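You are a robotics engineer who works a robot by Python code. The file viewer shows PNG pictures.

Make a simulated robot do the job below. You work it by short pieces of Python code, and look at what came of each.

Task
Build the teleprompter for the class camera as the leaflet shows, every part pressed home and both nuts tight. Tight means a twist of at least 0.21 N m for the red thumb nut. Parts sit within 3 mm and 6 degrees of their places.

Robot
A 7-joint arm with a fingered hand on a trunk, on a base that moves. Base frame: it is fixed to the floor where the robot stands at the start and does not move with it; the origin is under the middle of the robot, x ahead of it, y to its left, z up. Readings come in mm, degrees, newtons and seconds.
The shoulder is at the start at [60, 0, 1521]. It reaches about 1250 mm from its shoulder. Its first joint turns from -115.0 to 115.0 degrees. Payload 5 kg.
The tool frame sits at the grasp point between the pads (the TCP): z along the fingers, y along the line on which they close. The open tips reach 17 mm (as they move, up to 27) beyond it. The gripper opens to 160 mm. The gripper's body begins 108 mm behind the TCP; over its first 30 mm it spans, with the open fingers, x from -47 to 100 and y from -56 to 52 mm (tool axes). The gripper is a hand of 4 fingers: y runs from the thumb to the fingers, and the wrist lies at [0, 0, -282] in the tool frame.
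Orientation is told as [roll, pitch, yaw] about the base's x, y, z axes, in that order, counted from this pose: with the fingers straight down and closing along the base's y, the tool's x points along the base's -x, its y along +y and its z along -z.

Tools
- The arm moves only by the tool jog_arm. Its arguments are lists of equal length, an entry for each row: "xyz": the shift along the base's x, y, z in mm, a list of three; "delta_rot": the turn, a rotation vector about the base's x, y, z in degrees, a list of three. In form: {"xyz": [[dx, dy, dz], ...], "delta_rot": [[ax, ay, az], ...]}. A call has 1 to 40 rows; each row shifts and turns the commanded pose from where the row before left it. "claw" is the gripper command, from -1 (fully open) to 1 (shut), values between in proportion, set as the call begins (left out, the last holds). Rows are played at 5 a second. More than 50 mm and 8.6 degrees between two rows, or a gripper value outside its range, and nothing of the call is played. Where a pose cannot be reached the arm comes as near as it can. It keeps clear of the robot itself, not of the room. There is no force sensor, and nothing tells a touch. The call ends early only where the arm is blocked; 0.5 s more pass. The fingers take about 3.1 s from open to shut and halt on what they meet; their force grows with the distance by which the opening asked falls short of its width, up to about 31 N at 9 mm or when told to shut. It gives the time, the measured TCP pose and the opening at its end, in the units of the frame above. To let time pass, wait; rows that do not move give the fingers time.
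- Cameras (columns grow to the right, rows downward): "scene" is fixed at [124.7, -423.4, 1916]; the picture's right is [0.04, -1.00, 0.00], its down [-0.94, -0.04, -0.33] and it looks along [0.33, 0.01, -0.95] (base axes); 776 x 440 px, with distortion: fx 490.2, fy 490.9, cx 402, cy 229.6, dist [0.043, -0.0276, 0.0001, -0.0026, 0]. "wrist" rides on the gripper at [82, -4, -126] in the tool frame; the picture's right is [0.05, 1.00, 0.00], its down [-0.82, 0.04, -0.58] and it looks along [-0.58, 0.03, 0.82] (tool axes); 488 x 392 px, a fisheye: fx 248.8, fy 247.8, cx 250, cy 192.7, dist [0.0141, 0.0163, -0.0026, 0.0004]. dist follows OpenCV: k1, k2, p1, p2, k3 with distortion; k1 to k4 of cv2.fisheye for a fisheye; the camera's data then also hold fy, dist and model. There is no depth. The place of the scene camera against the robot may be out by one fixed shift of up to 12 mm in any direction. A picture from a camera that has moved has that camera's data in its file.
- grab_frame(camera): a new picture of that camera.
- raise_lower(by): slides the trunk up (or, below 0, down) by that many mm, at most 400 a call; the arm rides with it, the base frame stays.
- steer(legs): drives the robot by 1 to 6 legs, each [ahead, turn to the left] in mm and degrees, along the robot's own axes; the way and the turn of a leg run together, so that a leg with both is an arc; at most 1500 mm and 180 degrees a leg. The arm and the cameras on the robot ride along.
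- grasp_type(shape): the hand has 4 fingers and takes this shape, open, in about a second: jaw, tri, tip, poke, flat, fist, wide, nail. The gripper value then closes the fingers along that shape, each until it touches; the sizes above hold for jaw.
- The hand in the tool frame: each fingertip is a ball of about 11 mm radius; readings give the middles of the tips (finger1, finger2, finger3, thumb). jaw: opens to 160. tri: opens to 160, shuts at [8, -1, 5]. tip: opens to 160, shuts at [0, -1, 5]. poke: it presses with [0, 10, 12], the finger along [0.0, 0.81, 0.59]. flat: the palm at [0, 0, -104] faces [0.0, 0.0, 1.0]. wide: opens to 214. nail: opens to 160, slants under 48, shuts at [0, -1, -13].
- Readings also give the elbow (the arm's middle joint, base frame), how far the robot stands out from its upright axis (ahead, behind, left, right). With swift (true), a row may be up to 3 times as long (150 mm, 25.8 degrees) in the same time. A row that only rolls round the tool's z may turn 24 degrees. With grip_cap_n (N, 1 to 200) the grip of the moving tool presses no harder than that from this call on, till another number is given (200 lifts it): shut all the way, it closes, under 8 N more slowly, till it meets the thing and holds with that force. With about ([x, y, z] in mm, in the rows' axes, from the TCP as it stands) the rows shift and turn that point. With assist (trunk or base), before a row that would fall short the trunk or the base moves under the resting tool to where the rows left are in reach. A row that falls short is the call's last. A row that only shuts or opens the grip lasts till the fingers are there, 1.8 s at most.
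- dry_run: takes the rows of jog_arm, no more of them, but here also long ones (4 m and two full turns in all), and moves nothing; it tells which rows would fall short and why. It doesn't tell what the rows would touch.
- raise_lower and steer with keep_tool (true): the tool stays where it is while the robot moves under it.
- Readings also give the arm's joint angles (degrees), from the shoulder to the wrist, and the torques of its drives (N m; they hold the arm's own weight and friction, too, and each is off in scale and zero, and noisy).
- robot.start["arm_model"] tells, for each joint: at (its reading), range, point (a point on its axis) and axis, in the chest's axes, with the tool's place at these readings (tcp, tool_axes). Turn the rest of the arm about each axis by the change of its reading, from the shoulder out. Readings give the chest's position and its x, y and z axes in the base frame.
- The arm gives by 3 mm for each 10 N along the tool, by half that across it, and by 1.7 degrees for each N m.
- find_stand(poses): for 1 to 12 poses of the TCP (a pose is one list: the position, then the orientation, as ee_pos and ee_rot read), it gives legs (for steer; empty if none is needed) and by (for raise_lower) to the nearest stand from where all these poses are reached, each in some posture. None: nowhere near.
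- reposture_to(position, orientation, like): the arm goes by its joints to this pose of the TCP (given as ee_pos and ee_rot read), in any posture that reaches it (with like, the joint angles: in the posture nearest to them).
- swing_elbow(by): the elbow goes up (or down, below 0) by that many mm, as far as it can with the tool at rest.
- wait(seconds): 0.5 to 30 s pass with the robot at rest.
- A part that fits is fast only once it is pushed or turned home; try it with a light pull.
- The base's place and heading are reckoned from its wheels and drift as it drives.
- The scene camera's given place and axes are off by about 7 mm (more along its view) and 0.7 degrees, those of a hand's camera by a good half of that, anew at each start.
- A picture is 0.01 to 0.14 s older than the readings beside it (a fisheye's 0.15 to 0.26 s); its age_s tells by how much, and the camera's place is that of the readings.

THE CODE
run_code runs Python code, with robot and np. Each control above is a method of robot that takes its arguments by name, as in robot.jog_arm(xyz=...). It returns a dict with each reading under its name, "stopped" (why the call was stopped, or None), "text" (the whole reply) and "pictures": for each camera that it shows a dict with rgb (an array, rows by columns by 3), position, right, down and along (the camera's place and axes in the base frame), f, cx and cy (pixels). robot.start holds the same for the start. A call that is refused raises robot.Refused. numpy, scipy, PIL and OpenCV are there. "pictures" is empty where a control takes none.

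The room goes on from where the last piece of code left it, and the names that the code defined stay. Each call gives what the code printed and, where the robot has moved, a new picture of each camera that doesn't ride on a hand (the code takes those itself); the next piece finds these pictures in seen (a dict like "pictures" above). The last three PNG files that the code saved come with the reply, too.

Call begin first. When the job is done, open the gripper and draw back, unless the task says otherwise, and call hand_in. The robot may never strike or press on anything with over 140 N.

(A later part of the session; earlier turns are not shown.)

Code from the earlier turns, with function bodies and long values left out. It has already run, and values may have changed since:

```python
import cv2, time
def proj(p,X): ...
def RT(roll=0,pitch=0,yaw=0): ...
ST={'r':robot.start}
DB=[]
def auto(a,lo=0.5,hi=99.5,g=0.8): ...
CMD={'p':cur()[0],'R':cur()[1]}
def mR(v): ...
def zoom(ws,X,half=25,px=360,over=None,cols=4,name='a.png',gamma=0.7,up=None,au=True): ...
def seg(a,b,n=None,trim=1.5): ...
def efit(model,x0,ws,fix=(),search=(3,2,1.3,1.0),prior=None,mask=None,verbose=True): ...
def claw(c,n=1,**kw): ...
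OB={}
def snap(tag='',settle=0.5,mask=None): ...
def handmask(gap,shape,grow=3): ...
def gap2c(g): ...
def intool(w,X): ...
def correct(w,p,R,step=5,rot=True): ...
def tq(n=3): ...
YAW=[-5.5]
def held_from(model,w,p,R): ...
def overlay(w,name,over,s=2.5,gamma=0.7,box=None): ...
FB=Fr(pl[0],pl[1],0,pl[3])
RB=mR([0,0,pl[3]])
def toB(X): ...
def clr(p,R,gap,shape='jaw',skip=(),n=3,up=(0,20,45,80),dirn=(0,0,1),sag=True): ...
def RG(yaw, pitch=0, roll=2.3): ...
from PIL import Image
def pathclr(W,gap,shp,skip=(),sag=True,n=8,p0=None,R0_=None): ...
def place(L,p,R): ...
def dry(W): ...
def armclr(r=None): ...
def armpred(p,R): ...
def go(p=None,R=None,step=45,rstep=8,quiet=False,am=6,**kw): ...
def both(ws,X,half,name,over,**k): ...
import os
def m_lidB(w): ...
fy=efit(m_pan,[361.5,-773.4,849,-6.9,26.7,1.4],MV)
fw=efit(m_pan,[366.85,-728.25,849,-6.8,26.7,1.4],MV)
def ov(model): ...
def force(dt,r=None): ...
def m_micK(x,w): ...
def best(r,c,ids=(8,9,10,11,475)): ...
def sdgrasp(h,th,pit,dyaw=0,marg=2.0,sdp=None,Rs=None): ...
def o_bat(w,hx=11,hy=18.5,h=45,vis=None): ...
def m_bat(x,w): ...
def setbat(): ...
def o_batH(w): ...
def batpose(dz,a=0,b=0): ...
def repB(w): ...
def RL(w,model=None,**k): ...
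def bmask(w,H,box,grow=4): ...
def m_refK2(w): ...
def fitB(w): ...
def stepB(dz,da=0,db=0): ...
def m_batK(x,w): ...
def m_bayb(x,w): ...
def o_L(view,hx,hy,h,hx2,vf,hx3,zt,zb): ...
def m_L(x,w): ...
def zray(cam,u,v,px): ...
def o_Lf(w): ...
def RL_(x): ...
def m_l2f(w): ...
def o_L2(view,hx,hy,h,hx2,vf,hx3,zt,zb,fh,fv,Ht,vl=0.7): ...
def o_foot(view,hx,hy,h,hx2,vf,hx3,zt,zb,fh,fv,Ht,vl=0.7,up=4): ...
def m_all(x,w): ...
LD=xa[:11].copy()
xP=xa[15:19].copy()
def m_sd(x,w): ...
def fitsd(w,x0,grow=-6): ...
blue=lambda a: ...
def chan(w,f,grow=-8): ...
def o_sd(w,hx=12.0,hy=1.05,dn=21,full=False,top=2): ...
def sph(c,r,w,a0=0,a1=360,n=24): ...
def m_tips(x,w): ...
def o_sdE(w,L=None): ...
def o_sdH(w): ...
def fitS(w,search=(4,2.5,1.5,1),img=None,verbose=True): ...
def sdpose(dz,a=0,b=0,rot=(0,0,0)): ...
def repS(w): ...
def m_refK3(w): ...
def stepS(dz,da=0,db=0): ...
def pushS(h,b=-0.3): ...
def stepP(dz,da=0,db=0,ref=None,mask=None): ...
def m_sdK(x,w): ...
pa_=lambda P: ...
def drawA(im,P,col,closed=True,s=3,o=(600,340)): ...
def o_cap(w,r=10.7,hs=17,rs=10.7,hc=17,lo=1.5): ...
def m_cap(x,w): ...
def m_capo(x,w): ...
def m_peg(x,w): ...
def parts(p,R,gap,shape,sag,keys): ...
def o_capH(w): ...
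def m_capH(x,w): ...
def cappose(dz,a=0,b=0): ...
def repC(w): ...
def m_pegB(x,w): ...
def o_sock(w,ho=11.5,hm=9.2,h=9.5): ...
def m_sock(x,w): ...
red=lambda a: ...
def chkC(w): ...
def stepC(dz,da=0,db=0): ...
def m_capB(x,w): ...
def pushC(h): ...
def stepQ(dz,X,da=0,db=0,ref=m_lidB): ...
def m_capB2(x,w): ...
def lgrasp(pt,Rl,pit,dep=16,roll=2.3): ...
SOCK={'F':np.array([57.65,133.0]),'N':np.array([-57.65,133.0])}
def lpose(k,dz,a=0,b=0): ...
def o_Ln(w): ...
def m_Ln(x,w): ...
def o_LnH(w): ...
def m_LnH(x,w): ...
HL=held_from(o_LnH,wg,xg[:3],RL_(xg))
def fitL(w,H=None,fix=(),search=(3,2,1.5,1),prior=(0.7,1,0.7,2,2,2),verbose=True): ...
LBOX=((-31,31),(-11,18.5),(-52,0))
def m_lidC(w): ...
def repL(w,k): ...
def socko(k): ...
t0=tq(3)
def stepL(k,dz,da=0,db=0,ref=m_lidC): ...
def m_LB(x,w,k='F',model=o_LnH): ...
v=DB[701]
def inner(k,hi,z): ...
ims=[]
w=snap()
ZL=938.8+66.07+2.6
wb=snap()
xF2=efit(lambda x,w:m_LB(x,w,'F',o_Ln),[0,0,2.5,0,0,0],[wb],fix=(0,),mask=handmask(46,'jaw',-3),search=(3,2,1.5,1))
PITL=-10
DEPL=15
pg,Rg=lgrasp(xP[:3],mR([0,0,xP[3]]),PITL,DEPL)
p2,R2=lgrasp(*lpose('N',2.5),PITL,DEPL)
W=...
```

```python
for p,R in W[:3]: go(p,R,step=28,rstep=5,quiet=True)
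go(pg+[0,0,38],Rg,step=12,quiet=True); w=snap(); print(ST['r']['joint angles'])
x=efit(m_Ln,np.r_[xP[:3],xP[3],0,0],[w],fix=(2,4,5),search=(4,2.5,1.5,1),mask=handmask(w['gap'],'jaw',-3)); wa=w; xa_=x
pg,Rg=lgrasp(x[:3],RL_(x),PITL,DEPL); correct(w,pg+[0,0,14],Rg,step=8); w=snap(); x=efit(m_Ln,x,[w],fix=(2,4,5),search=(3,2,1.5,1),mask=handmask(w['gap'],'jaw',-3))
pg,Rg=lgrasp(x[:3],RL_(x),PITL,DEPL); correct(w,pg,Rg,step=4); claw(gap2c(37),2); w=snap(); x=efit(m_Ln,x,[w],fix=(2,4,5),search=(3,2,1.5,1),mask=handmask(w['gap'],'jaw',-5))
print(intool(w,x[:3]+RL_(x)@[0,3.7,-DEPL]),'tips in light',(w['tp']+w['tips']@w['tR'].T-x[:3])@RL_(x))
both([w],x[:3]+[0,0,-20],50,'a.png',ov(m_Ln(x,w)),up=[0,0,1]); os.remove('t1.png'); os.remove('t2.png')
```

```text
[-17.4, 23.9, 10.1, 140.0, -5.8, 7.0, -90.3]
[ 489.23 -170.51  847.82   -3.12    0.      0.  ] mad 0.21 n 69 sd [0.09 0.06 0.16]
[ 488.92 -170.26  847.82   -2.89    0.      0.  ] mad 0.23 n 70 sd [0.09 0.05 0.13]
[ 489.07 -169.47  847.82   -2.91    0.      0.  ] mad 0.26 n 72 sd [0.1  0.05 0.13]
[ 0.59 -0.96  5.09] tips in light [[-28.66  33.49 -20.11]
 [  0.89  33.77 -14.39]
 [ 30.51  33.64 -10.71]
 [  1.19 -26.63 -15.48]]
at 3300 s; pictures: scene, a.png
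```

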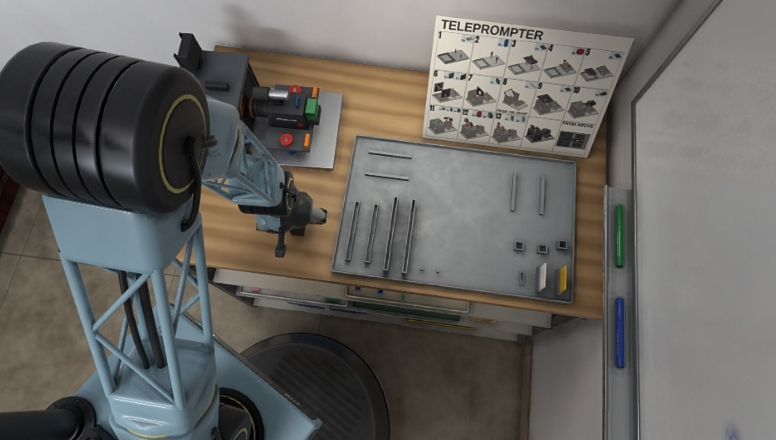

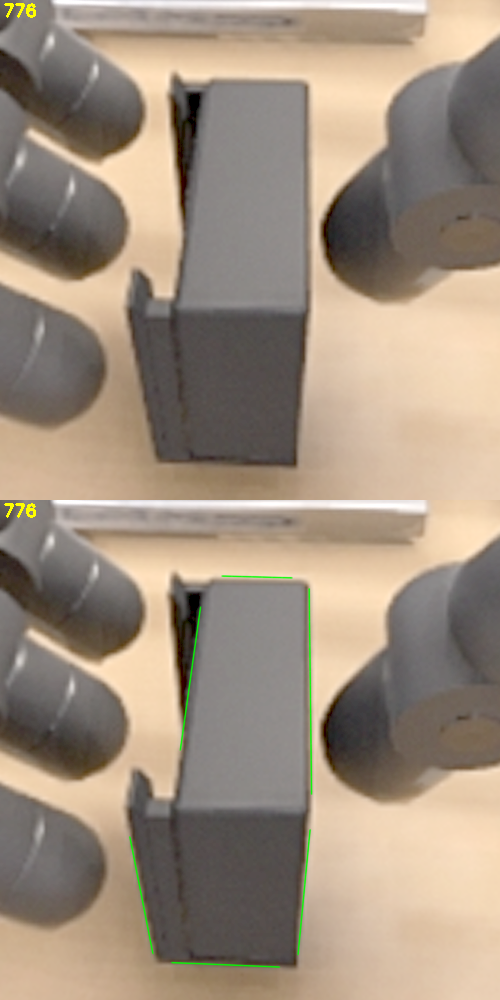

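```python
go(CMD['p']+RL_(x)@[-1.0,-0.4,0],step=2,quiet=True); robot.wait(seconds=0.5); x0=x.copy()
claw(1,1,grip_cap_n=4); claw(1,2); claw(1,2,grip_cap_n=14); wg=snap(); print(wg['gap'])
xg=efit(m_LnH,x0,[wg],fix=(2,5),search=(3,2,1.5,1),mask=False); print('moved',xg-x0,'tips in light',(wg['tp']+wg['tips']@wg['tR'].T-xg[:3])@RL_(xg))
HL=held_from(o_LnH,wg,xg[:3],RL_(xg)); HL.R0=HL.R.copy(); print('foot in tool',HL.p+HL.R@[0,0,-66.07])
go(CMD['p']+[0,0,30],step=6,quiet=True); claw(1,2,grip_cap_n=26); w=snap(); fitL(w)
go(CMD['p']+[0,0,30],step=10,quiet=True); w=snap(); fitL(w)
both([w],HL.world(w)[0]+[0,0,-22],50,'a.png',HL.over(w),up=[0,0,1]); os.remove('t1.png'); os.remove('t2.png')
```

```text
23.1
[ 488.9  -170.33  847.82   -5.32   -0.67    0.  ] mad 0.14 n 58 sd [0.07 0.07 0.15 0.16]
moved [-0.17 -0.86  0.   -2.41 -0.67  0.  ] tips in light [[-31.7   26.32 -19.97]
 [ -1.96  19.7  -14.81]
 [ 27.09  25.96  -9.27]
 [ -0.76 -21.16 -14.64]]
foot in tool [ 7.8  -7.22 55.29]
[ 0.4  -0.05 -0.2   0.17 -0.02 -0.28] mad 0.13 n 64 sd [0.15 0.07 0.18 0.17 0.17 0.15]
foot in tool [ 7.43 -7.15 55.58] rot since grasp [ 0.17 -0.02 -0.28]
[ 0.08  0.03 -0.05  0.02  0.05  0.06] mad 0.12 n 64 sd [0.15 0.07 0.19 0.16 0.15 0.15]
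foot in tool [ 7.4  -7.11 55.64] rot since grasp [ 0.19  0.02 -0.22]
at 3309 s; pictures: scene, a.png
```

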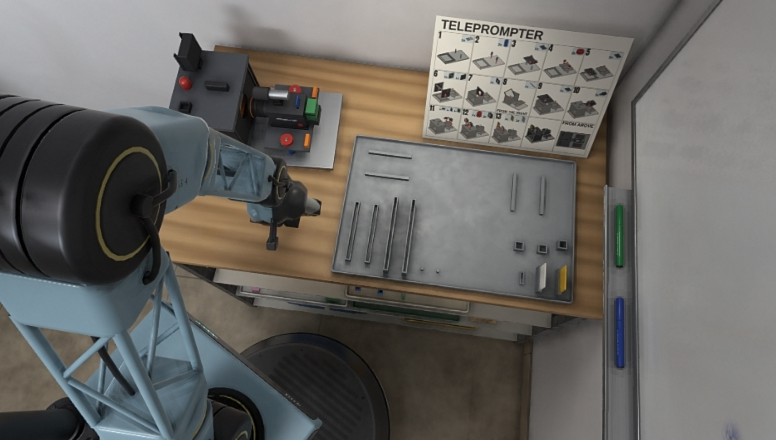

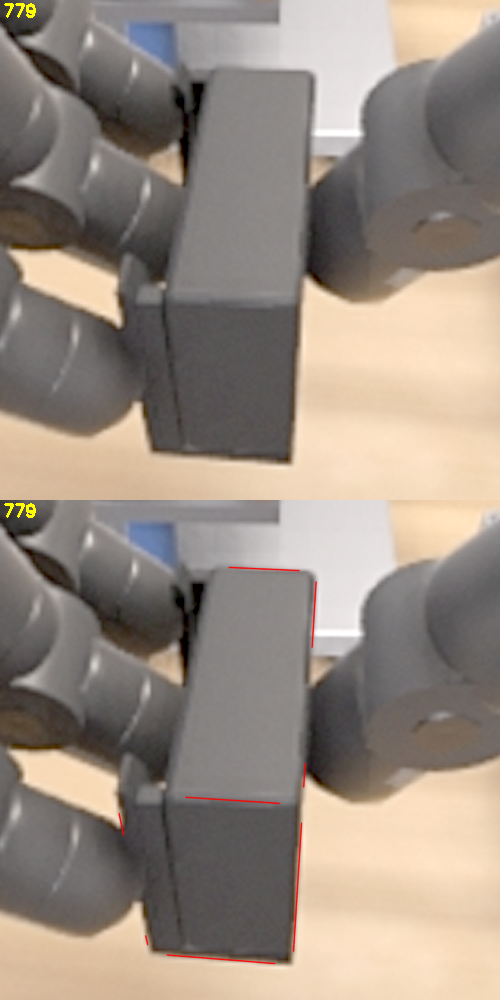

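```python
OB.pop('parked'); p2,R2=HL.toolpose(*lpose('N',0))
W=[(np.array([510,-130,1010.]),R2),(np.array([590,85,1028.]),R2),(p2+[0,0,30],R2)]
print(p2,pathclr(W,24,'jaw',sag=False))
for p,R in W: go(p,R,step=25 if p[0]<650 else 14,rstep=5,quiet=True)
print(armclr())
def m_lidD(w): return m_lidB(w)[:8]
w=snap(); print(len(m_lidB(w))); RL(w,m_lidB,mask=bmask(w,HL,LBOX)); fitL(w); repL(w,'N'); wa=w
correct(w,*HL.toolpose(*lpose('N',21)),step=5); w=snap(); RL(w,m_lidB,mask=bmask(w,HL,LBOX)); repL(w,'N')
overlay(w,'a.png',ov(m_lidC(w))+HL.over(w),s=2.5)
```

```text
[700.16  79.62 995.16] [(106.2, 'table'), (88.4, 'lidB'), (50.3, 'lightF')]
(96.9, 'shelf')
12
reloc [ 0.88 -0.22  1.39 -0.    0.    0.  ] mad 0.11 n 49 true-cmd [2.91 2.12 0.24] [0.37 0.16 0.46]
[-0.88 -0.3   0.79 -0.08 -1.16 -0.39] mad 0.13 n 66 sd [0.2  0.09 0.24 0.18 0.13 0.18]
foot in tool [ 7.18 -7.44 54.84] rot since grasp [ 0.11 -1.14 -0.61]
rot [ 0.28 -0.98  0.07] foot [ 2.72  2.29 31.01]
reloc [ 0.68  1.05  0.82  0.   -0.   -0.  ] mad 0.12 n 48 true-cmd [ 3.08  1.4  -0.65] [0.13 0.48 0.63]
rot [-0.26  0.3   0.17] foot [-0.06 -0.96 20.12]
at 3317 s; pictures: scene, a.png
```

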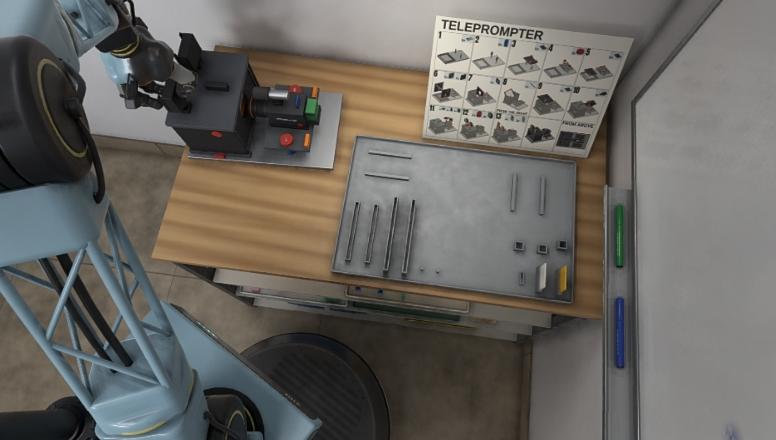

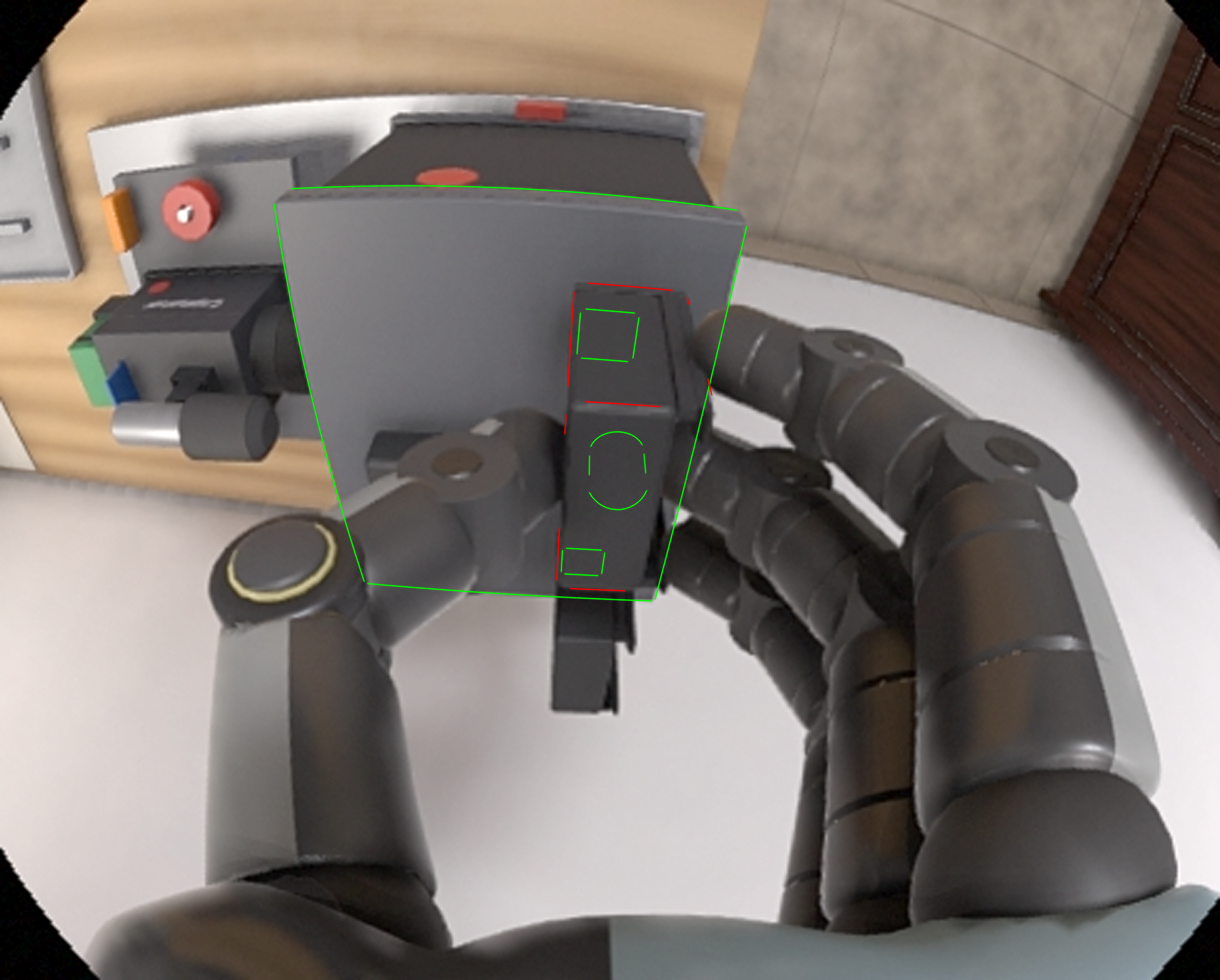

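```python
P0=np.array([0,3.7,-17.]); Rn=HL.R@mR([0,0.6,0.2]); HL.p=HL.p+HL.R@P0-Rn@P0+HL.R@[0.45,0.15,-0.4]; HL.R=Rn; print(HL.p+HL.R@[0,0,-66.07])
correct(w,*HL.toolpose(*lpose('N',14.5,0,-0.2)),step=4); w=snap(); RL(w,m_lidB,mask=bmask(w,HL,LBOX)); repL(w,'N')
e=toB(HL.world(w)[0]+HL.world(w)[1]@[0,0,-66.07])[:2]-SOCK['N']-[0,-0.2]
t0=tq(3); ws=[]
for i in range(8):
    w=stepL('N',-2,*(-0.7*e if i==0 else (0,0)),ref=m_lidB); ws.append(w)
    if w['F'][2]<-5.5: break
ims=[]
for w in (ws[0],ws[-2],ws[-1]):
    zoom([w],FB(-57.65,133,980),half=48,px=540,name='t1.png',up=[0,0,1],gamma=0.55,over=HL.over(w)); ims.append(np.array(Image.open('t1.png')))
os.remove('t1.png'); Image.fromarray(np.hstack(ims)).save('a.png')
```

```text
[ 7.29 -7.31 55.23]
reloc [ 0.08  0.69 -0.12  0.    0.   -0.  ] mad 0.12 n 49 true-cmd [ 3.5   2.38 -0.22] [-0.14  0.31  0.55]
rot [-0.25 -0.18 -0.08] foot [ 0.52  0.56 14.96]
rot [-0.23 -0.14 -0.13] foot [ 0.12 -0.56 12.73]
   true-cmd [ 3.47  1.78 -0.45] F [-4.21 -1.35  2.32]
rot [-0.36 -0.16 -0.2 ] foot [ 0.44  0.1  10.62]
   true-cmd [ 3.82  2.55 -0.56] F [-1.93  0.66  1.7 ]
rot [-0.33 -0.13 -0.19] foot [-0.02  0.1   9.16]
   true-cmd [ 3.39  2.55 -0.03] F [-1.9   0.95  2.25]
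rot [-0.33 -0.2  -0.18] foot [-0.05 -0.03  6.53]
   true-cmd [ 3.28  2.42 -0.65] F [-4.73  0.8   3.19]
rot [-0.35 -0.18 -0.13] foot [0.08 0.1  5.26]
   true-cmd [3.43 2.56 0.07] F [-1.9   0.4   1.07]
rot [-0.32 -0.17 -0.17] foot [-0.29 -0.17  2.85]
   true-cmd [ 3.06  2.28 -0.33] F [-1.72  0.72  0.72]
rot [-0.32 -0.26 -0.13] foot [-0.17 -0.58  2.15]
   true-cmd [3.06 1.87 0.96] F [-0.68  2.68 -2.35]
rot [-0.32 -0.29 -0.12] foot [-0.18 -0.53  2.15]
   true-cmd [3.03 1.92 2.96] F [-2.89  0.44 -5.81]
at 3333 s; pictures: scene, a.png
```

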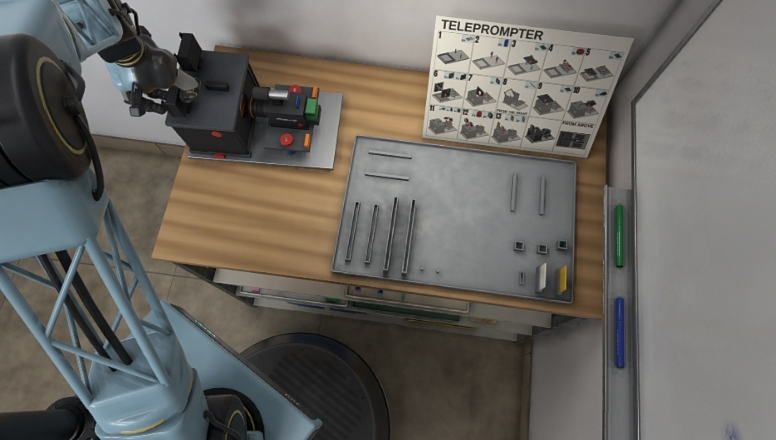

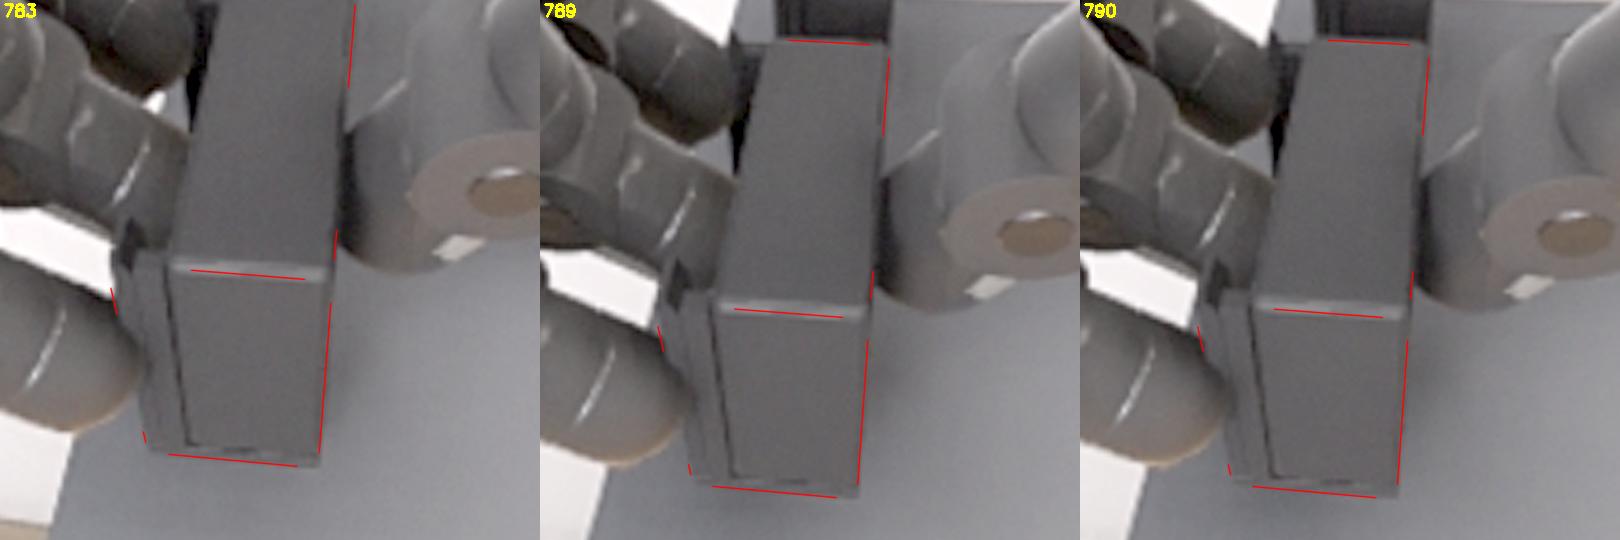

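```python
claw(1,2,grip_cap_n=200)
for i in range(5):
    w=stepL('N',-1.6,ref=m_lidB); ws.append(w)
    if w['F'][2]<-21: break
lag=(w['tp']-w['cmd_p'])[2]
print('unload'); w=stepL('N',lag-1.2,ref=m_lidB)
fN=lambda x,w:m_LB(x,w,'N')
efit(fN,[0,0,2.5,0,0,0],[w],fix=(0,),mask=False,search=(3,2,1.5,1))
for i in range(5):
    w=stepL('N',0.8,ref=m_lidB); efit(fN,[0,0,2.5,0,0,0],[w],fix=(0,),mask=False,search=(3,2,1.5,1))
    if (w['tp']-w['cmd_p'])[2]<-1.5: break
print(force(tq(6)-t0))
```

```text
rot [-0.28 -0.3  -0.05] foot [-0.19 -0.58  2.07]
   true-cmd [3.   1.83 4.49] F [ -2.01   0.48 -10.55]
rot [-0.3  -0.37 -0.13] foot [-0.08 -0.58  1.79]
   true-cmd [3.04 1.85 5.79] F [ -4.15   0.73 -12.26]
rot [-0.29 -0.39 -0.13] foot [-0.05 -0.63  1.73]
   true-cmd [3.05 1.79 7.34] F [ -4.82   0.7  -13.24]
rot [-0.26 -0.46 -0.14] foot [ 0.01 -0.67  1.5 ]
   true-cmd [3.05 1.73 8.7 ] F [ -4.12   1.58 -17.95]
rot [-0.3  -0.57 -0.13] foot [ 0.1  -0.72  1.08]
   true-cmd [3.03 1.71 9.88] F [ -3.85   2.81 -22.03]
unload
rot [-0.14 -0.27 -0.17] foot [-0.07 -0.93  1.76]
   true-cmd [3.12 1.34 1.9 ] F [-2.16 -0.91 -3.74]
[ 0.   -1.98  2.35 -1.05  0.78 -1.79] mad 0.21 n 44 sd [0.33 0.13 0.28 0.11 0.3 ]
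rot [-0.16 -0.26 -0.18] foot [-0.07 -0.95  1.71]
   true-cmd [3.13 1.34 1.06] F [-2.41  0.28 -2.53]
[ 0.   -1.17  2.45 -0.06 -0.04 -0.65] mad 0.23 n 50 sd [0.31 0.14 0.26 0.15 0.34]
rot [-0.2  -0.21 -0.07] foot [-0.43 -0.73  2.13]
   true-cmd [2.83 1.62 0.67] F [-6.5  -0.31 -1.54]
[ 0.   -2.06  2.43 -1.35  0.75 -1.61] mad 0.18 n 43 sd [0.34 0.14 0.31 0.13 0.3 ]
rot [-0.21 -0.21 -0.07] foot [-0.44 -0.77  2.12]
   true-cmd [ 2.82  1.58 -0.14] F [-5.84  0.19 -1.03]
[ 0.   -2.09  2.48 -1.31  0.69 -1.52] mad 0.16 n 43 sd [0.33 0.13 0.29 0.11 0.29]
rot [-0.21 -0.14 -0.08] foot [-0.39 -0.7   2.3 ]
   true-cmd [ 2.94  1.64 -0.76] F [-0.72  1.02  1.04]
[ 0.   -0.78  2.98  0.06 -1.08 -0.36] mad 0.16 n 55 sd [0.32 0.13 0.32 0.09 0.31]
rot [-0.15 -0.23 -0.06] foot [-0.34 -0.36  3.09]
   true-cmd [ 2.92  1.93 -0.76] F [-2.25 -0.81  2.53]
[ 0.   -0.56  3.64  0.01 -0.96 -0.46] mad 0.20 n 56 sd [0.31 0.15 0.29 0.12 0.3 ]
[-2.38 -0.4   3.34]
at 3354 s; pictures: scene
```

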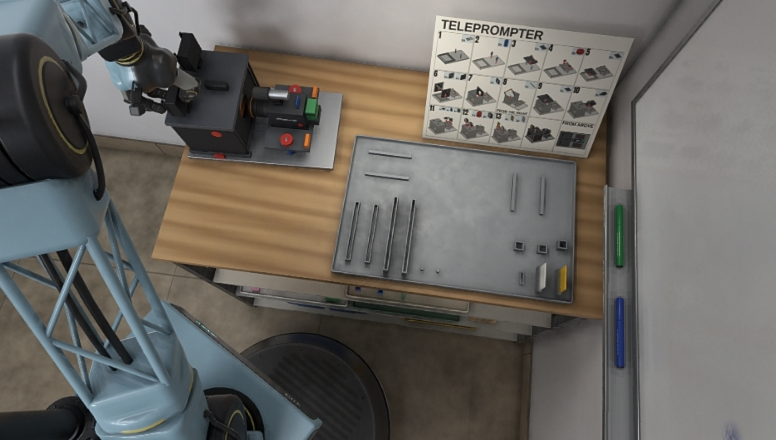

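```python
for i in range(2):
    w=stepL('N',0.9,ref=m_lidB); efit(fN,[0,0,3.5,0,0,0],[w],fix=(0,),mask=False,search=(3,2,1.5,1))
    if (w['tp']-w['cmd_p'])[2]<-1.9: break
print(force(tq(6)-t0))
zoom([w],FB(-57.65,133,980),half=48,px=700,name='a.png',up=[0,0,1],gamma=0.55,over=HL.over(w))
```

```text
rot [-0.11 -0.19 -0.04] foot [-0.34 -0.57  2.84]
   true-cmd [ 2.94  1.67 -1.91] F [-4.17  0.44  3.39]
[ 0.   -1.59  2.97 -0.84  0.91 -1.12] mad 0.14 n 41 sd [0.28 0.13 0.26 0.14 0.27]
[-3.97  0.49  3.62]
at 3358 s; pictures: scene, a.png
```

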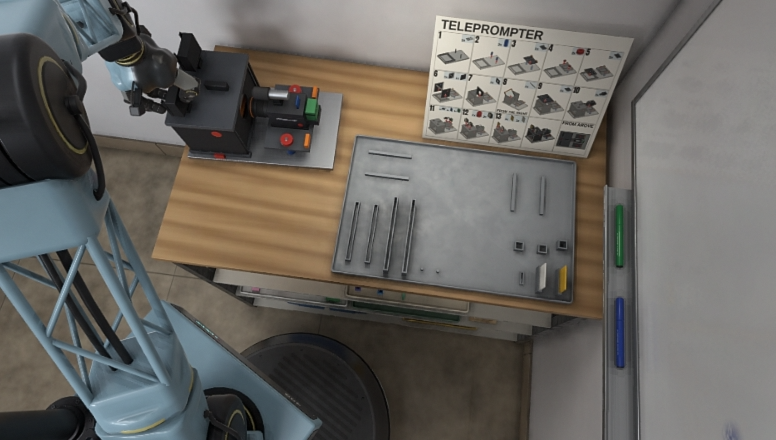

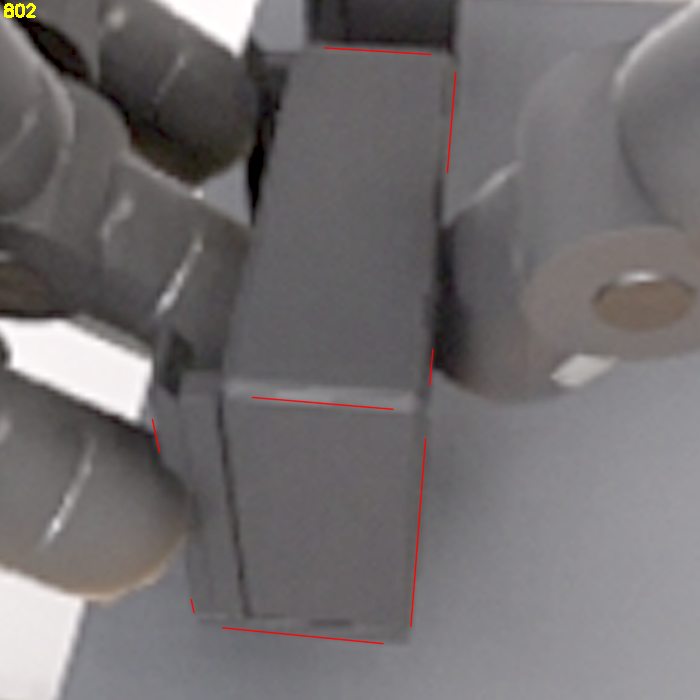

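```python
w=stepL('N',-5,ref=m_lidB); w=stepL('N',-3,ref=m_lidB); w=stepL('N',-2.5,ref=m_lidB)
lag=(w['tp']-w['cmd_p'])[2]; go(CMD['p']+[0,0,lag],step=1.5,quiet=True)
claw(gap2c(46),3); go(CMD['p']+[-5,0,45],step=8,quiet=True); print(armclr())
OB['lightN']=(FB(-57.65,136.7,ZL-25.5),RB.copy(),np.array([31.,14.6,25.5]))
claw(gap2c(120),3)
V=[(np.array([660,130,1045.]),RT(0,0,-40)),(np.array([700,190,1030.]),RB@RG(-90,-20,0)),(np.array([758,170,1010.]),RB@RG(-90,-35,0))]
print(pathclr(V,120,'jaw',sag=False),dry(V),[armpred(*v) for v in V])
```

```text
rot [-0.17 -0.31 -0.06] foot [-0.4  -0.79  2.07]
   true-cmd [2.76 1.52 2.31] F [-3.93  1.55 -4.62]
rot [-0.15 -0.42 -0.05] foot [-0.28 -0.78  1.84]
   true-cmd [2.77 1.51 5.07] F [-6.76 -1.04 -9.85]
rot [-0.19 -0.48 -0.1 ] foot [-0.2  -0.74  1.59]
   true-cmd [2.8  1.6  7.32] F [ -3.53   0.03 -14.83]
(90.3, 'shelf')
[(34.3, 'lightN'), (56.4, 'lightN'), (42.5, 'lightF')] every row is in reach
fingertips at the last pose, as now bent (base frame): [[832.0, 189.0, 987.0], [831.0, 164.0, 1003.0], [829.0, 139.0, 1021.0], [689.0, 173.0, 1006.0]] [(81.8, 'shelf'), (143.5, 'shelf'), (154.0, 'shelf')]
at 3370 s; pictures: scene
```

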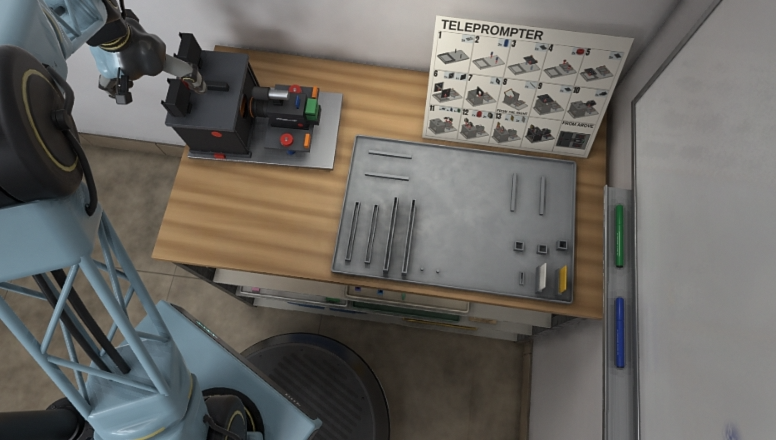

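```python
V=[(np.array([660,130,1045.]),RT(0,0,-40)),(np.array([700,170,1035.]),RB@RG(-90,-20,0)),(np.array([758,150,1020.]),RB@RG(-90,-32,0))]
print(pathclr(V,120,'jaw',sag=False),[armpred(*v) for v in V])
for p,R in V: go(p,R,step=20,rstep=5,quiet=True); print(armclr(),ST['r']['joint angles'],ST['r']['stopped'])
YAW[0]=-93; f1=snap(); RL(f1,m_lidC)
overlay(f1,'a.png',[],s=2.5)
```

```text
[(34.3, 'lightN'), (49.2, 'lightF'), (27.7, 'lightF')] [(81.8, 'shelf'), (129.7, 'shelf'), (129.8, 'shelf')]
(80.2, 'shelf') [-49.4, 28.4, 9.5, 97.9, -5.3, 53.9, -24.6] None
(131.5, 'shelf') [-70.8, 40.1, -9.8, 80.8, -11.1, 70.1, 35.3] None
(142.7, 'shelf') [-71.7, 50.5, -13.3, 67.2, -17.3, 80.1, 35.0] None
reloc [ 0.47 -0.61  0.44 -0.   -0.   -0.  ] mad 0.24 n 119 true-cmd [ 0.99 -0.38 -0.56] [0.16 0.13 0.67]
at 3377 s; pictures: scene, a.png
```

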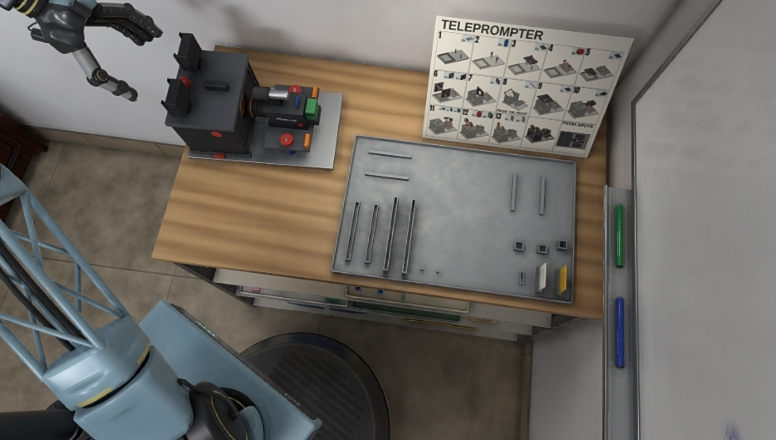

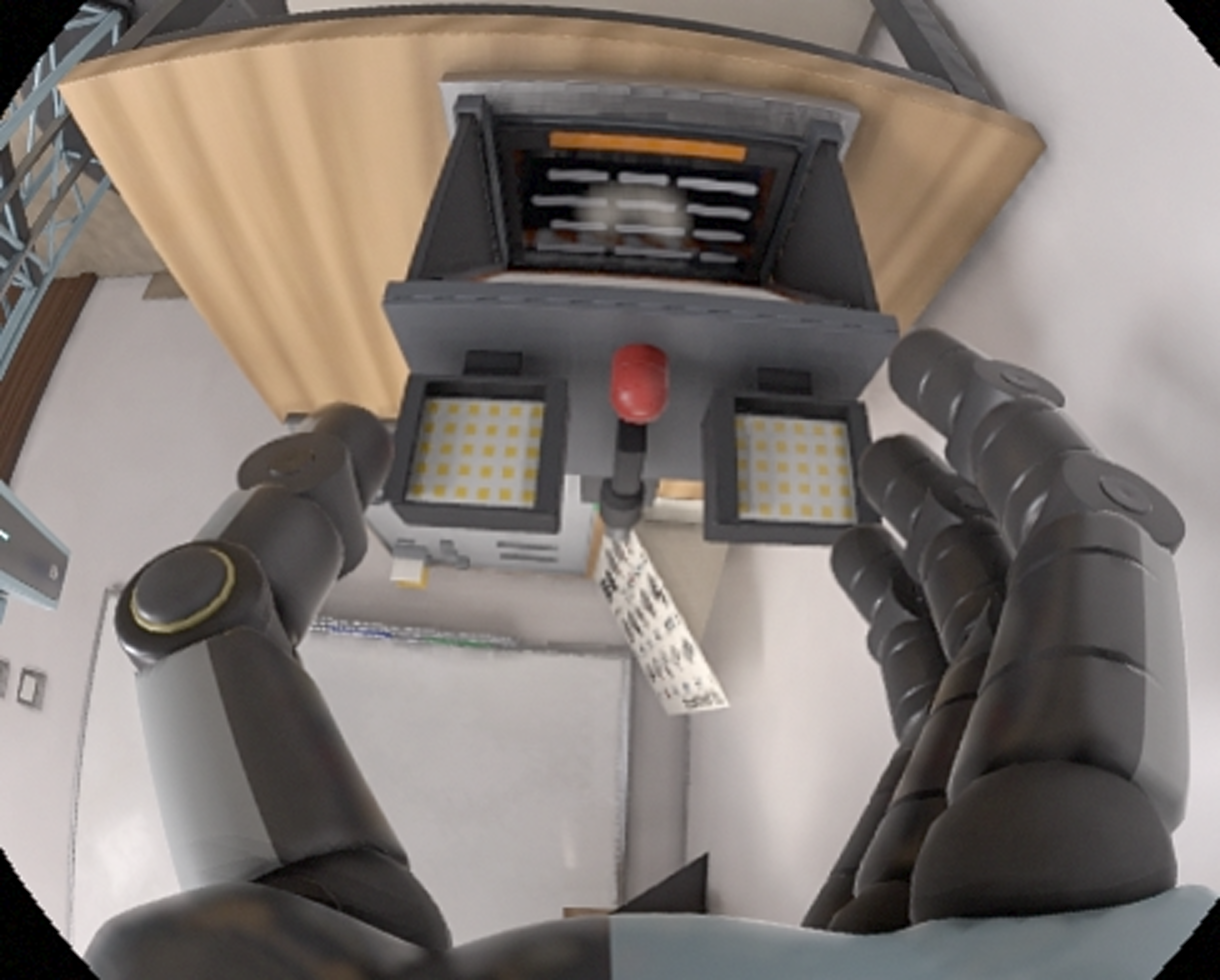

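```python
Rv=RB@RG(0,-25,0)
V=[(np.array([700,170,1045.]),RB@RG(-80,-20,0)),(np.array([660,110,1060.]),RB@RG(-30,-20,0)),(FB(-40,146,1055),Rv),(FB(55,146,1052),Rv)]
print(pathclr(V,120,'jaw',sag=False),[armpred(*v) for v in V],dry(V))
```

```text
[(31.7, 'lightF'), (56.1, 'lightN'), (46.5, 'lightN'), (51.5, 'lightF')] [(136.3, 'shelf'), (159.2, 'shelf'), (136.2, 'shelf'), (65.0, 'shelf')] every row is in reach
fingertips at the last pose, as now bent (base frame): [[797.0, 154.0, 1033.0], [824.0, 153.0, 1045.0], [852.0, 151.0, 1058.0], [816.0, 10.0, 1048.0]]
at 3377 s; pictures: scene
```

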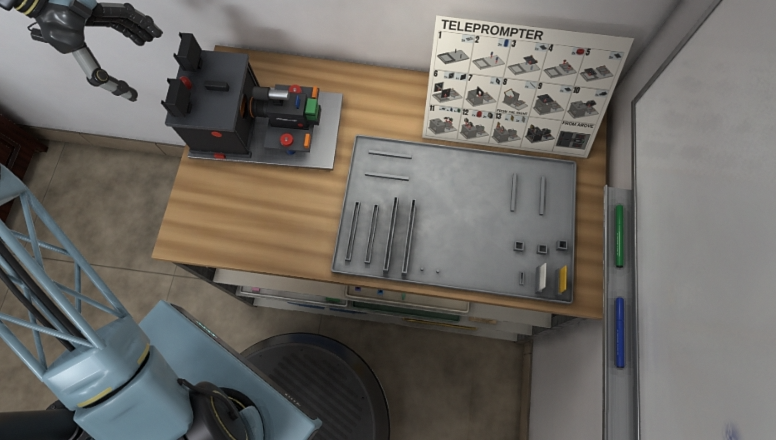

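```python
FV=[]
for i,(p,R) in enumerate(V):
    go(p,R,step=20,rstep=5,quiet=True); print(armclr(),ST['r']['stopped'])
    if i>=2: FV.append(snap())
YAW[0]=-3
def lmask(w):
    m=handmask(w['gap'],w['shape'])
    for k in 'NF':
        P=np.array([FB(SOCK[k][0]+a,SOCK[k][1]+b,z) for a in(-31,31) for b in(-11,18.5) for z in (ZL,ZL-51)]); m2=np.zeros_like(m); cv2.fillConvexPoly(m2,cv2.convexHull(np.round(proj(w,P)).astype(np.int32)),1); m|=cv2.dilate(m2,np.ones((7,7),np.uint8))
    return m
for w in FV+[f1]: RL(w,m_lidC,mask=lmask(w))
ims=[]
for w,k in ((FV[0],'N'),(FV[1],'N'),(FV[1],'F')):
    zoom([w],FB(SOCK[k][0],143,ZL-10),half=42,px=600,name='t1.png',gamma=0.45); ims.append(np.array(Image.open('t1.png')))
os.remove('t1.png'); Image.fromarray(np.hstack(ims)).save('a.png')
```

```text
(137.4, 'shelf') None
(157.0, 'shelf') None
(133.4, 'shelf') None
(61.4, 'shelf') None
reloc [ 0.69 -0.11  1.19 -0.    0.    0.  ] mad 0.13 n 87 true-cmd [ 1.07  2.1  -0.01] [0.08 0.3  0.63]
reloc [-0.56  0.72  1.14  0.   -0.    0.  ] mad 0.11 n 63 true-cmd [0.35 2.14 1.6 ] [0.11 0.24 0.64]
reloc [ 0.28  0.22  1.13  0.   -0.   -0.  ] mad 0.24 n 84 true-cmd [0.81 0.45 0.13] [0.17 0.14 0.67]
at 3384 s; pictures: scene, a.png
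```

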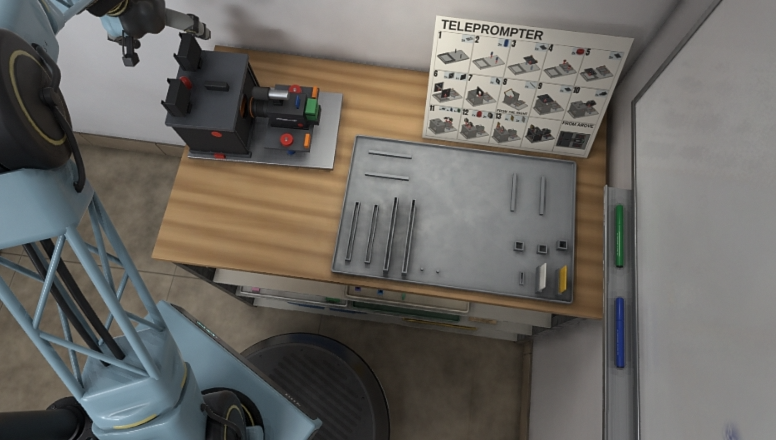

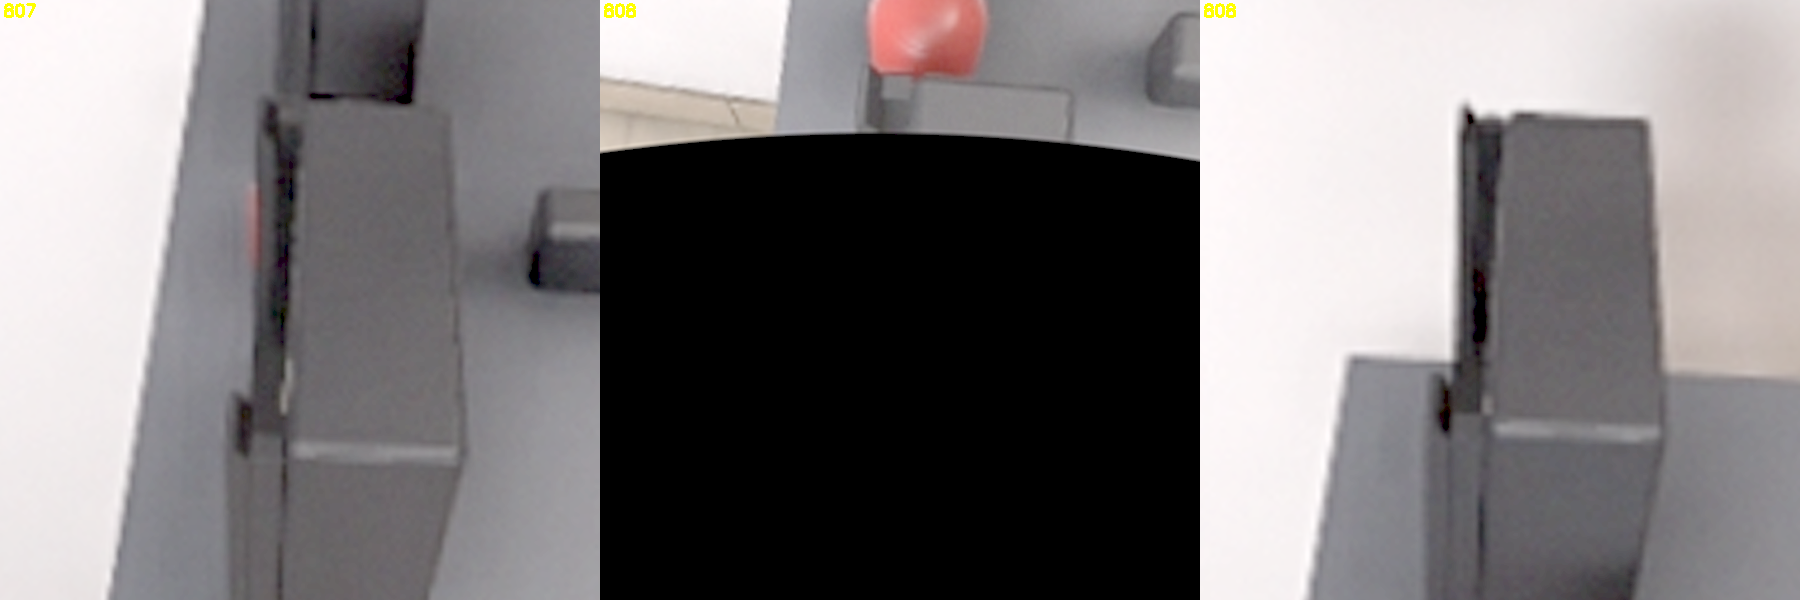

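```python
def Lframe(k,x):
    R=RB@mR([x[3],x[4],x[5]]); return FB(SOCK[k][0]+x[0],SOCK[k][1]+x[1],ZL+x[2]),R
def o_Ltop(w):
    hx,hy,h,hx2,vf=LD[:5]
    return [seg([hx,-hy+2,0],[hx,hy-2,0],8),seg([-hx+2,-hy,0],[hx-2,-hy,0],16),seg([-hx,-hy,-3],[-hx,-hy,-h+3],14),seg([-hx2,-hy+2,-h],[-hx2,vf-2,-h],10),seg([-hx2,vf,-3],[-hx2,vf,-h+2],12),seg([-hx,-hy+2,0],[-hx,hy-2,0],8),seg([hx2-1,vf,-2],[hx2-1,vf,-h+10],8)]
def m_Lk(k):
    def f(x,w):
        p,R=Lframe(k,x); return place(o_L2('front',*LD) if w is f1 else o_Ltop(w),p,R)
    return f
XL={}
for k,views in (('N',[f1,FV[0]]),('F',[f1,FV[1],wb])):
    for v in views: v['mask']=handmask(v['gap'],v['shape'],-2)
    XL[k]=efit(m_Lk(k),np.zeros(6),views,search=(3,2,1.5,1))
def topview(w,k,s=12,z=0):
    p,R=Lframe(k,XL[k]); U,Vv=np.meshgrid(np.arange(-38,38,1/s),np.arange(24,-14,-1/s)); X=p+U[...,None]*R[:,0]+Vv[...,None]*R[:,1]+z*R[:,2]
    uv=proj(w,X.reshape(-1,3)).reshape(U.shape+(2,)).astype(np.float32); im=np.ascontiguousarray(auto(cv2.remap(w['rgb'],uv[...,0],uv[...,1],cv2.INTER_CUBIC),0.2,75,0.7))
    for v in (10,12,14,16,18): cv2.line(im,(0,int((24-v)*s)),(40,int((24-v)*s)),(255,0,0),1); cv2.line(im,(im.shape[1]-40,int((24-v)*s)),(im.shape[1],int((24-v)*s)),(255,0,0),1); cv2.putText(im,str(v),(42,int((24-v)*s)+4),0,0.4,(255,0,0),1)
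    for u in (-30,-28,-26,-24,24,26,28,30): cv2.line(im,(int((u+38)*s),0),(int((u+38)*s),30),(255,0,0),1)
    return im
Image.fromarray(np.vstack([np.hstack([topview(FV[0],'N'),topview(FV[1],'F')]),np.hstack([topview(FV[1],'N'),topview(f1,'N')])])).save('a.png')
```

```text
[ 1.04 -0.02 -0.29 -0.22  0.46  0.29] mad 0.14 n 159 sd [0.06 0.06 0.06 0.15 0.12 0.1 ]
[-0.05 -0.27 -0.58  0.07 -1.01 -0.13] mad 0.19 n 216 sd [0.11 0.05 0.08 0.14 0.16 0.1 ]
code29:6: RuntimeWarning: divide by zero encountered in divide
  a=a.astype(float); l,h=np.percentile(a,[lo,hi]); return (255*np.clip((a-l)/(h-l),0,1)**g).astype(np.uint8)
code29:6: RuntimeWarning: invalid value encountered in divide
  a=a.astype(float); l,h=np.percentile(a,[lo,hi]); return (255*np.clip((a-l)/(h-l),0,1)**g).astype(np.uint8)
code29:6: RuntimeWarning: invalid value encountered in cast
  a=a.astype(float); l,h=np.percentile(a,[lo,hi]); return (255*np.clip((a-l)/(h-l),0,1)**g).astype(np.uint8)
at 3384 s; pictures: a.png
```

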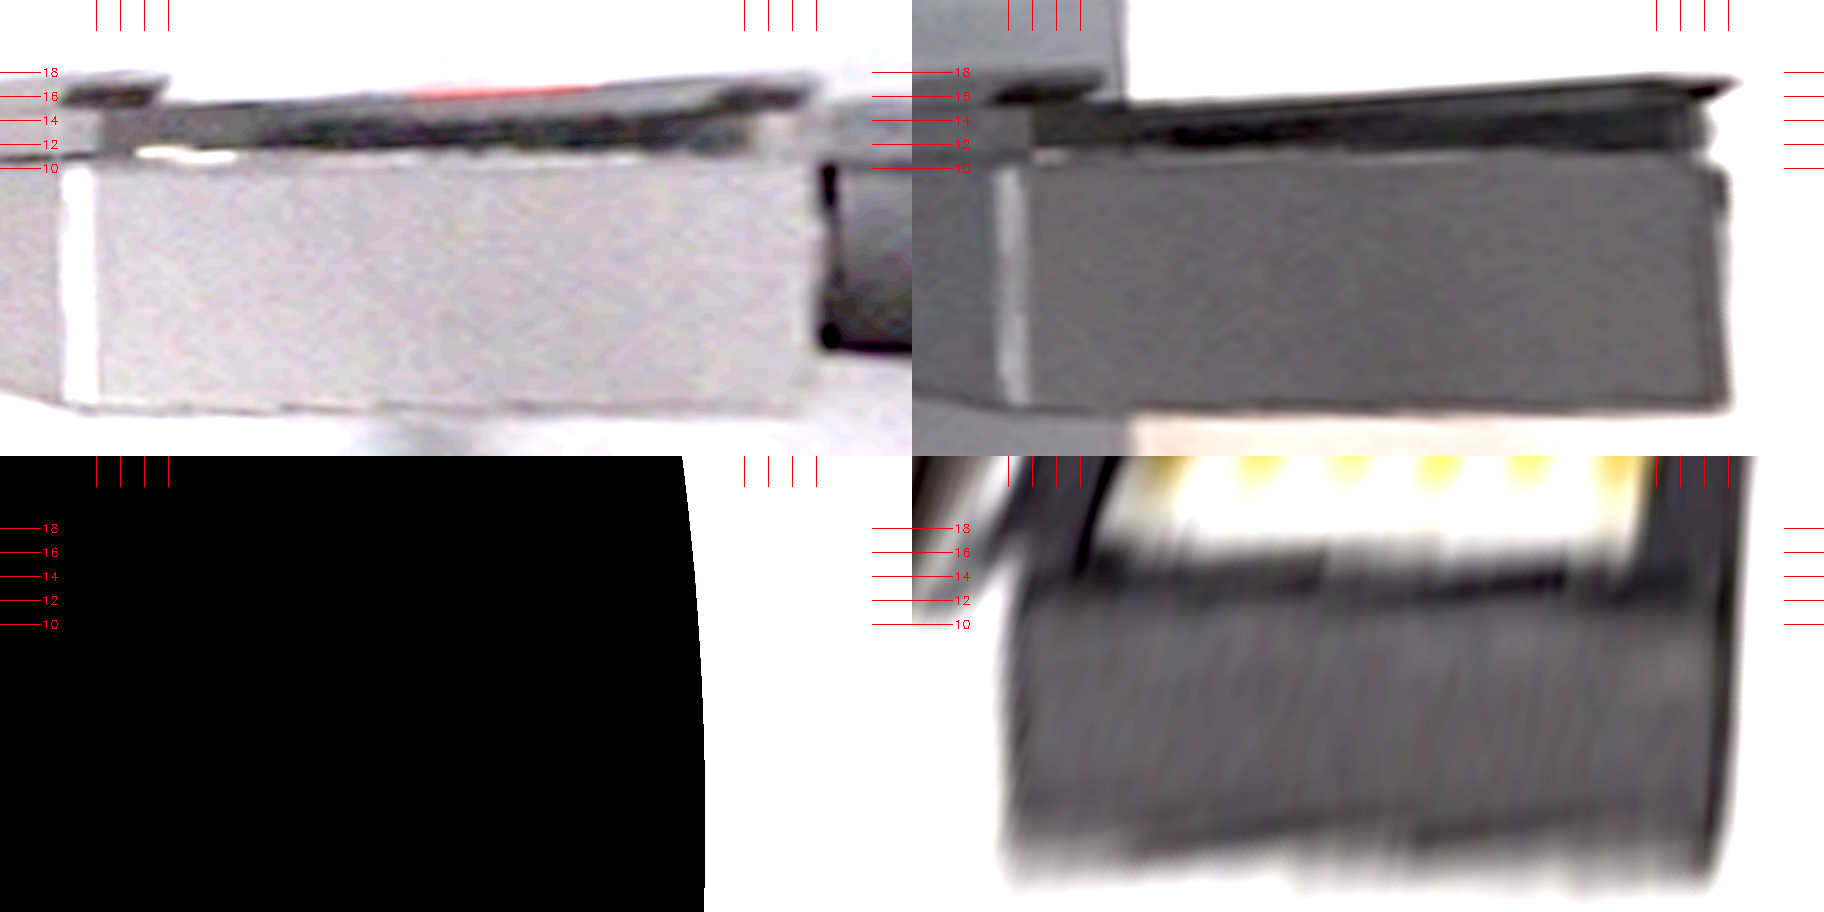

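```python
print(fw,fy)
def fgrasp(pt,Rf,pit,dep=6.5,roll=1.5):
    R=Rf@RG(-90,pit,roll); return pt+Rf@[0,0,-dep]-R@[0.27,0.3,5.2],R
FH=63.0
def fpose(k,dz,a=0,b=0):
    p,R=Lframe(k,XL[k]*[1,1,1,0.5,0.5,1]); return p+R@[a,13.3+b,dz+FH],R
for k in 'NF':
  for pit in (5,0,-10,-15,-20,-25,-30):
    p,R=fgrasp(*fpose(k,8),pit); p2,R2=fgrasp(*fpose(k,-44),pit)
    print(k,pit,p,armpred(p,R),clr(p2,R2,60,'tip',n=2))
for nm,f in (('white',fw),('yellow',fy)):
  for pit in (0,-10,-20,-25):
    p,R=fgrasp(np.array(f[:3]),mR([0,0,f[3]]),pit); print(nm,pit,clr(p,R,62,'tip',skip=(nm,),n=3),armpred(p,R))
```

```text
[ 366.97 -727.66  848.26   -6.75   26.77    1.44] [ 361.76 -774.16  849.46   -6.06   26.98    0.  ]
N 5 [ 704.28   87.97 1076.81] (28.4, 'shelf') [(3.1, 'lightF'), (4.5, 'lightN')]
N 0 [ 704.31   88.42 1076.85] (29.0, 'shelf') [(4.5, 'lightN'), (5.5, 'lightF')]
N -10 [ 704.35   89.33 1076.81] (35.4, 'shelf') [(4.5, 'lightN'), (10.2, 'lightF')]
N -15 [ 704.38   89.77 1076.74] (47.2, 'shelf') [(4.5, 'lightN'), (12.5, 'lightF')]
N -20 [ 704.4    90.21 1076.62] (64.2, 'shelf') [(4.5, 'lightN'), (14.2, 'lightF')]
N -25 [ 704.42   90.64 1076.47] (83.9, 'shelf') [(4.6, 'lightN'), (13.1, 'lightF')]
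N -30 [ 704.45   91.05 1076.28] (101.7, 'shelf') [(4.6, 'lightN'), (12.0, 'lightF')]
F 5 [ 817.47   80.84 1076.54] (-29.2, 'shelf') [(4.3, 'lightF'), (29.8, 'lightN')]
F 0 [ 817.49   81.29 1076.59] (-28.9, 'shelf') [(4.4, 'lightF'), (29.9, 'lightN')]
F -10 [ 817.55   82.2  1076.56] (-23.3, 'shelf') [(4.4, 'lightF'), (29.8, 'lightN')]
F -15 [ 817.58   82.64 1076.48] (-11.5, 'shelf') [(4.4, 'lightF'), (29.7, 'lightN')]
F -20 [ 817.61   83.08 1076.37] (4.7, 'shelf') [(4.4, 'lightF'), (29.6, 'lightN')]
F -25 [ 817.63   83.51 1076.22] (23.5, 'shelf') [(4.4, 'lightF'), (29.4, 'lightN')]
F -30 [ 817.66   83.92 1076.03] (42.4, 'shelf') [(4.4, 'lightF'), (29.3, 'lightN')]
white 0 [(18.1, 'whold'), (33.7, 'light2h'), (33.8, 'rim2')] (108.4, 'rwall')
white -10 [(18.2, 'whold'), (31.3, 'light1h'), (33.0, 'light2h')] (136.2, 'rwall')
white -20 [(18.2, 'whold'), (26.6, 'light1h'), (28.3, 'light2h')] (163.2, 'rwall')
white -25 [(18.2, 'whold'), (24.5, 'light1h'), (25.9, 'light2h')] (176.1, 'rwall')
yellow 0 [(8.4, 'ledge'), (19.2, 'yhold'), (33.3, 'light2h')] (61.5, 'rwall')
yellow -10 [(11.9, 'ledge'), (19.3, 'yhold'), (28.2, 'light2h')] (89.3, 'rwall')
yellow -20 [(14.1, 'ledge'), (19.3, 'yhold'), (23.1, 'light2h')] (116.3, 'rwall')
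yellow -25 [(15.2, 'ledge'), (19.3, 'yhold'), (20.7, 'light2h')] (129.2, 'rwall')
at 3384 s; pictures: none, as the robot has not moved
```

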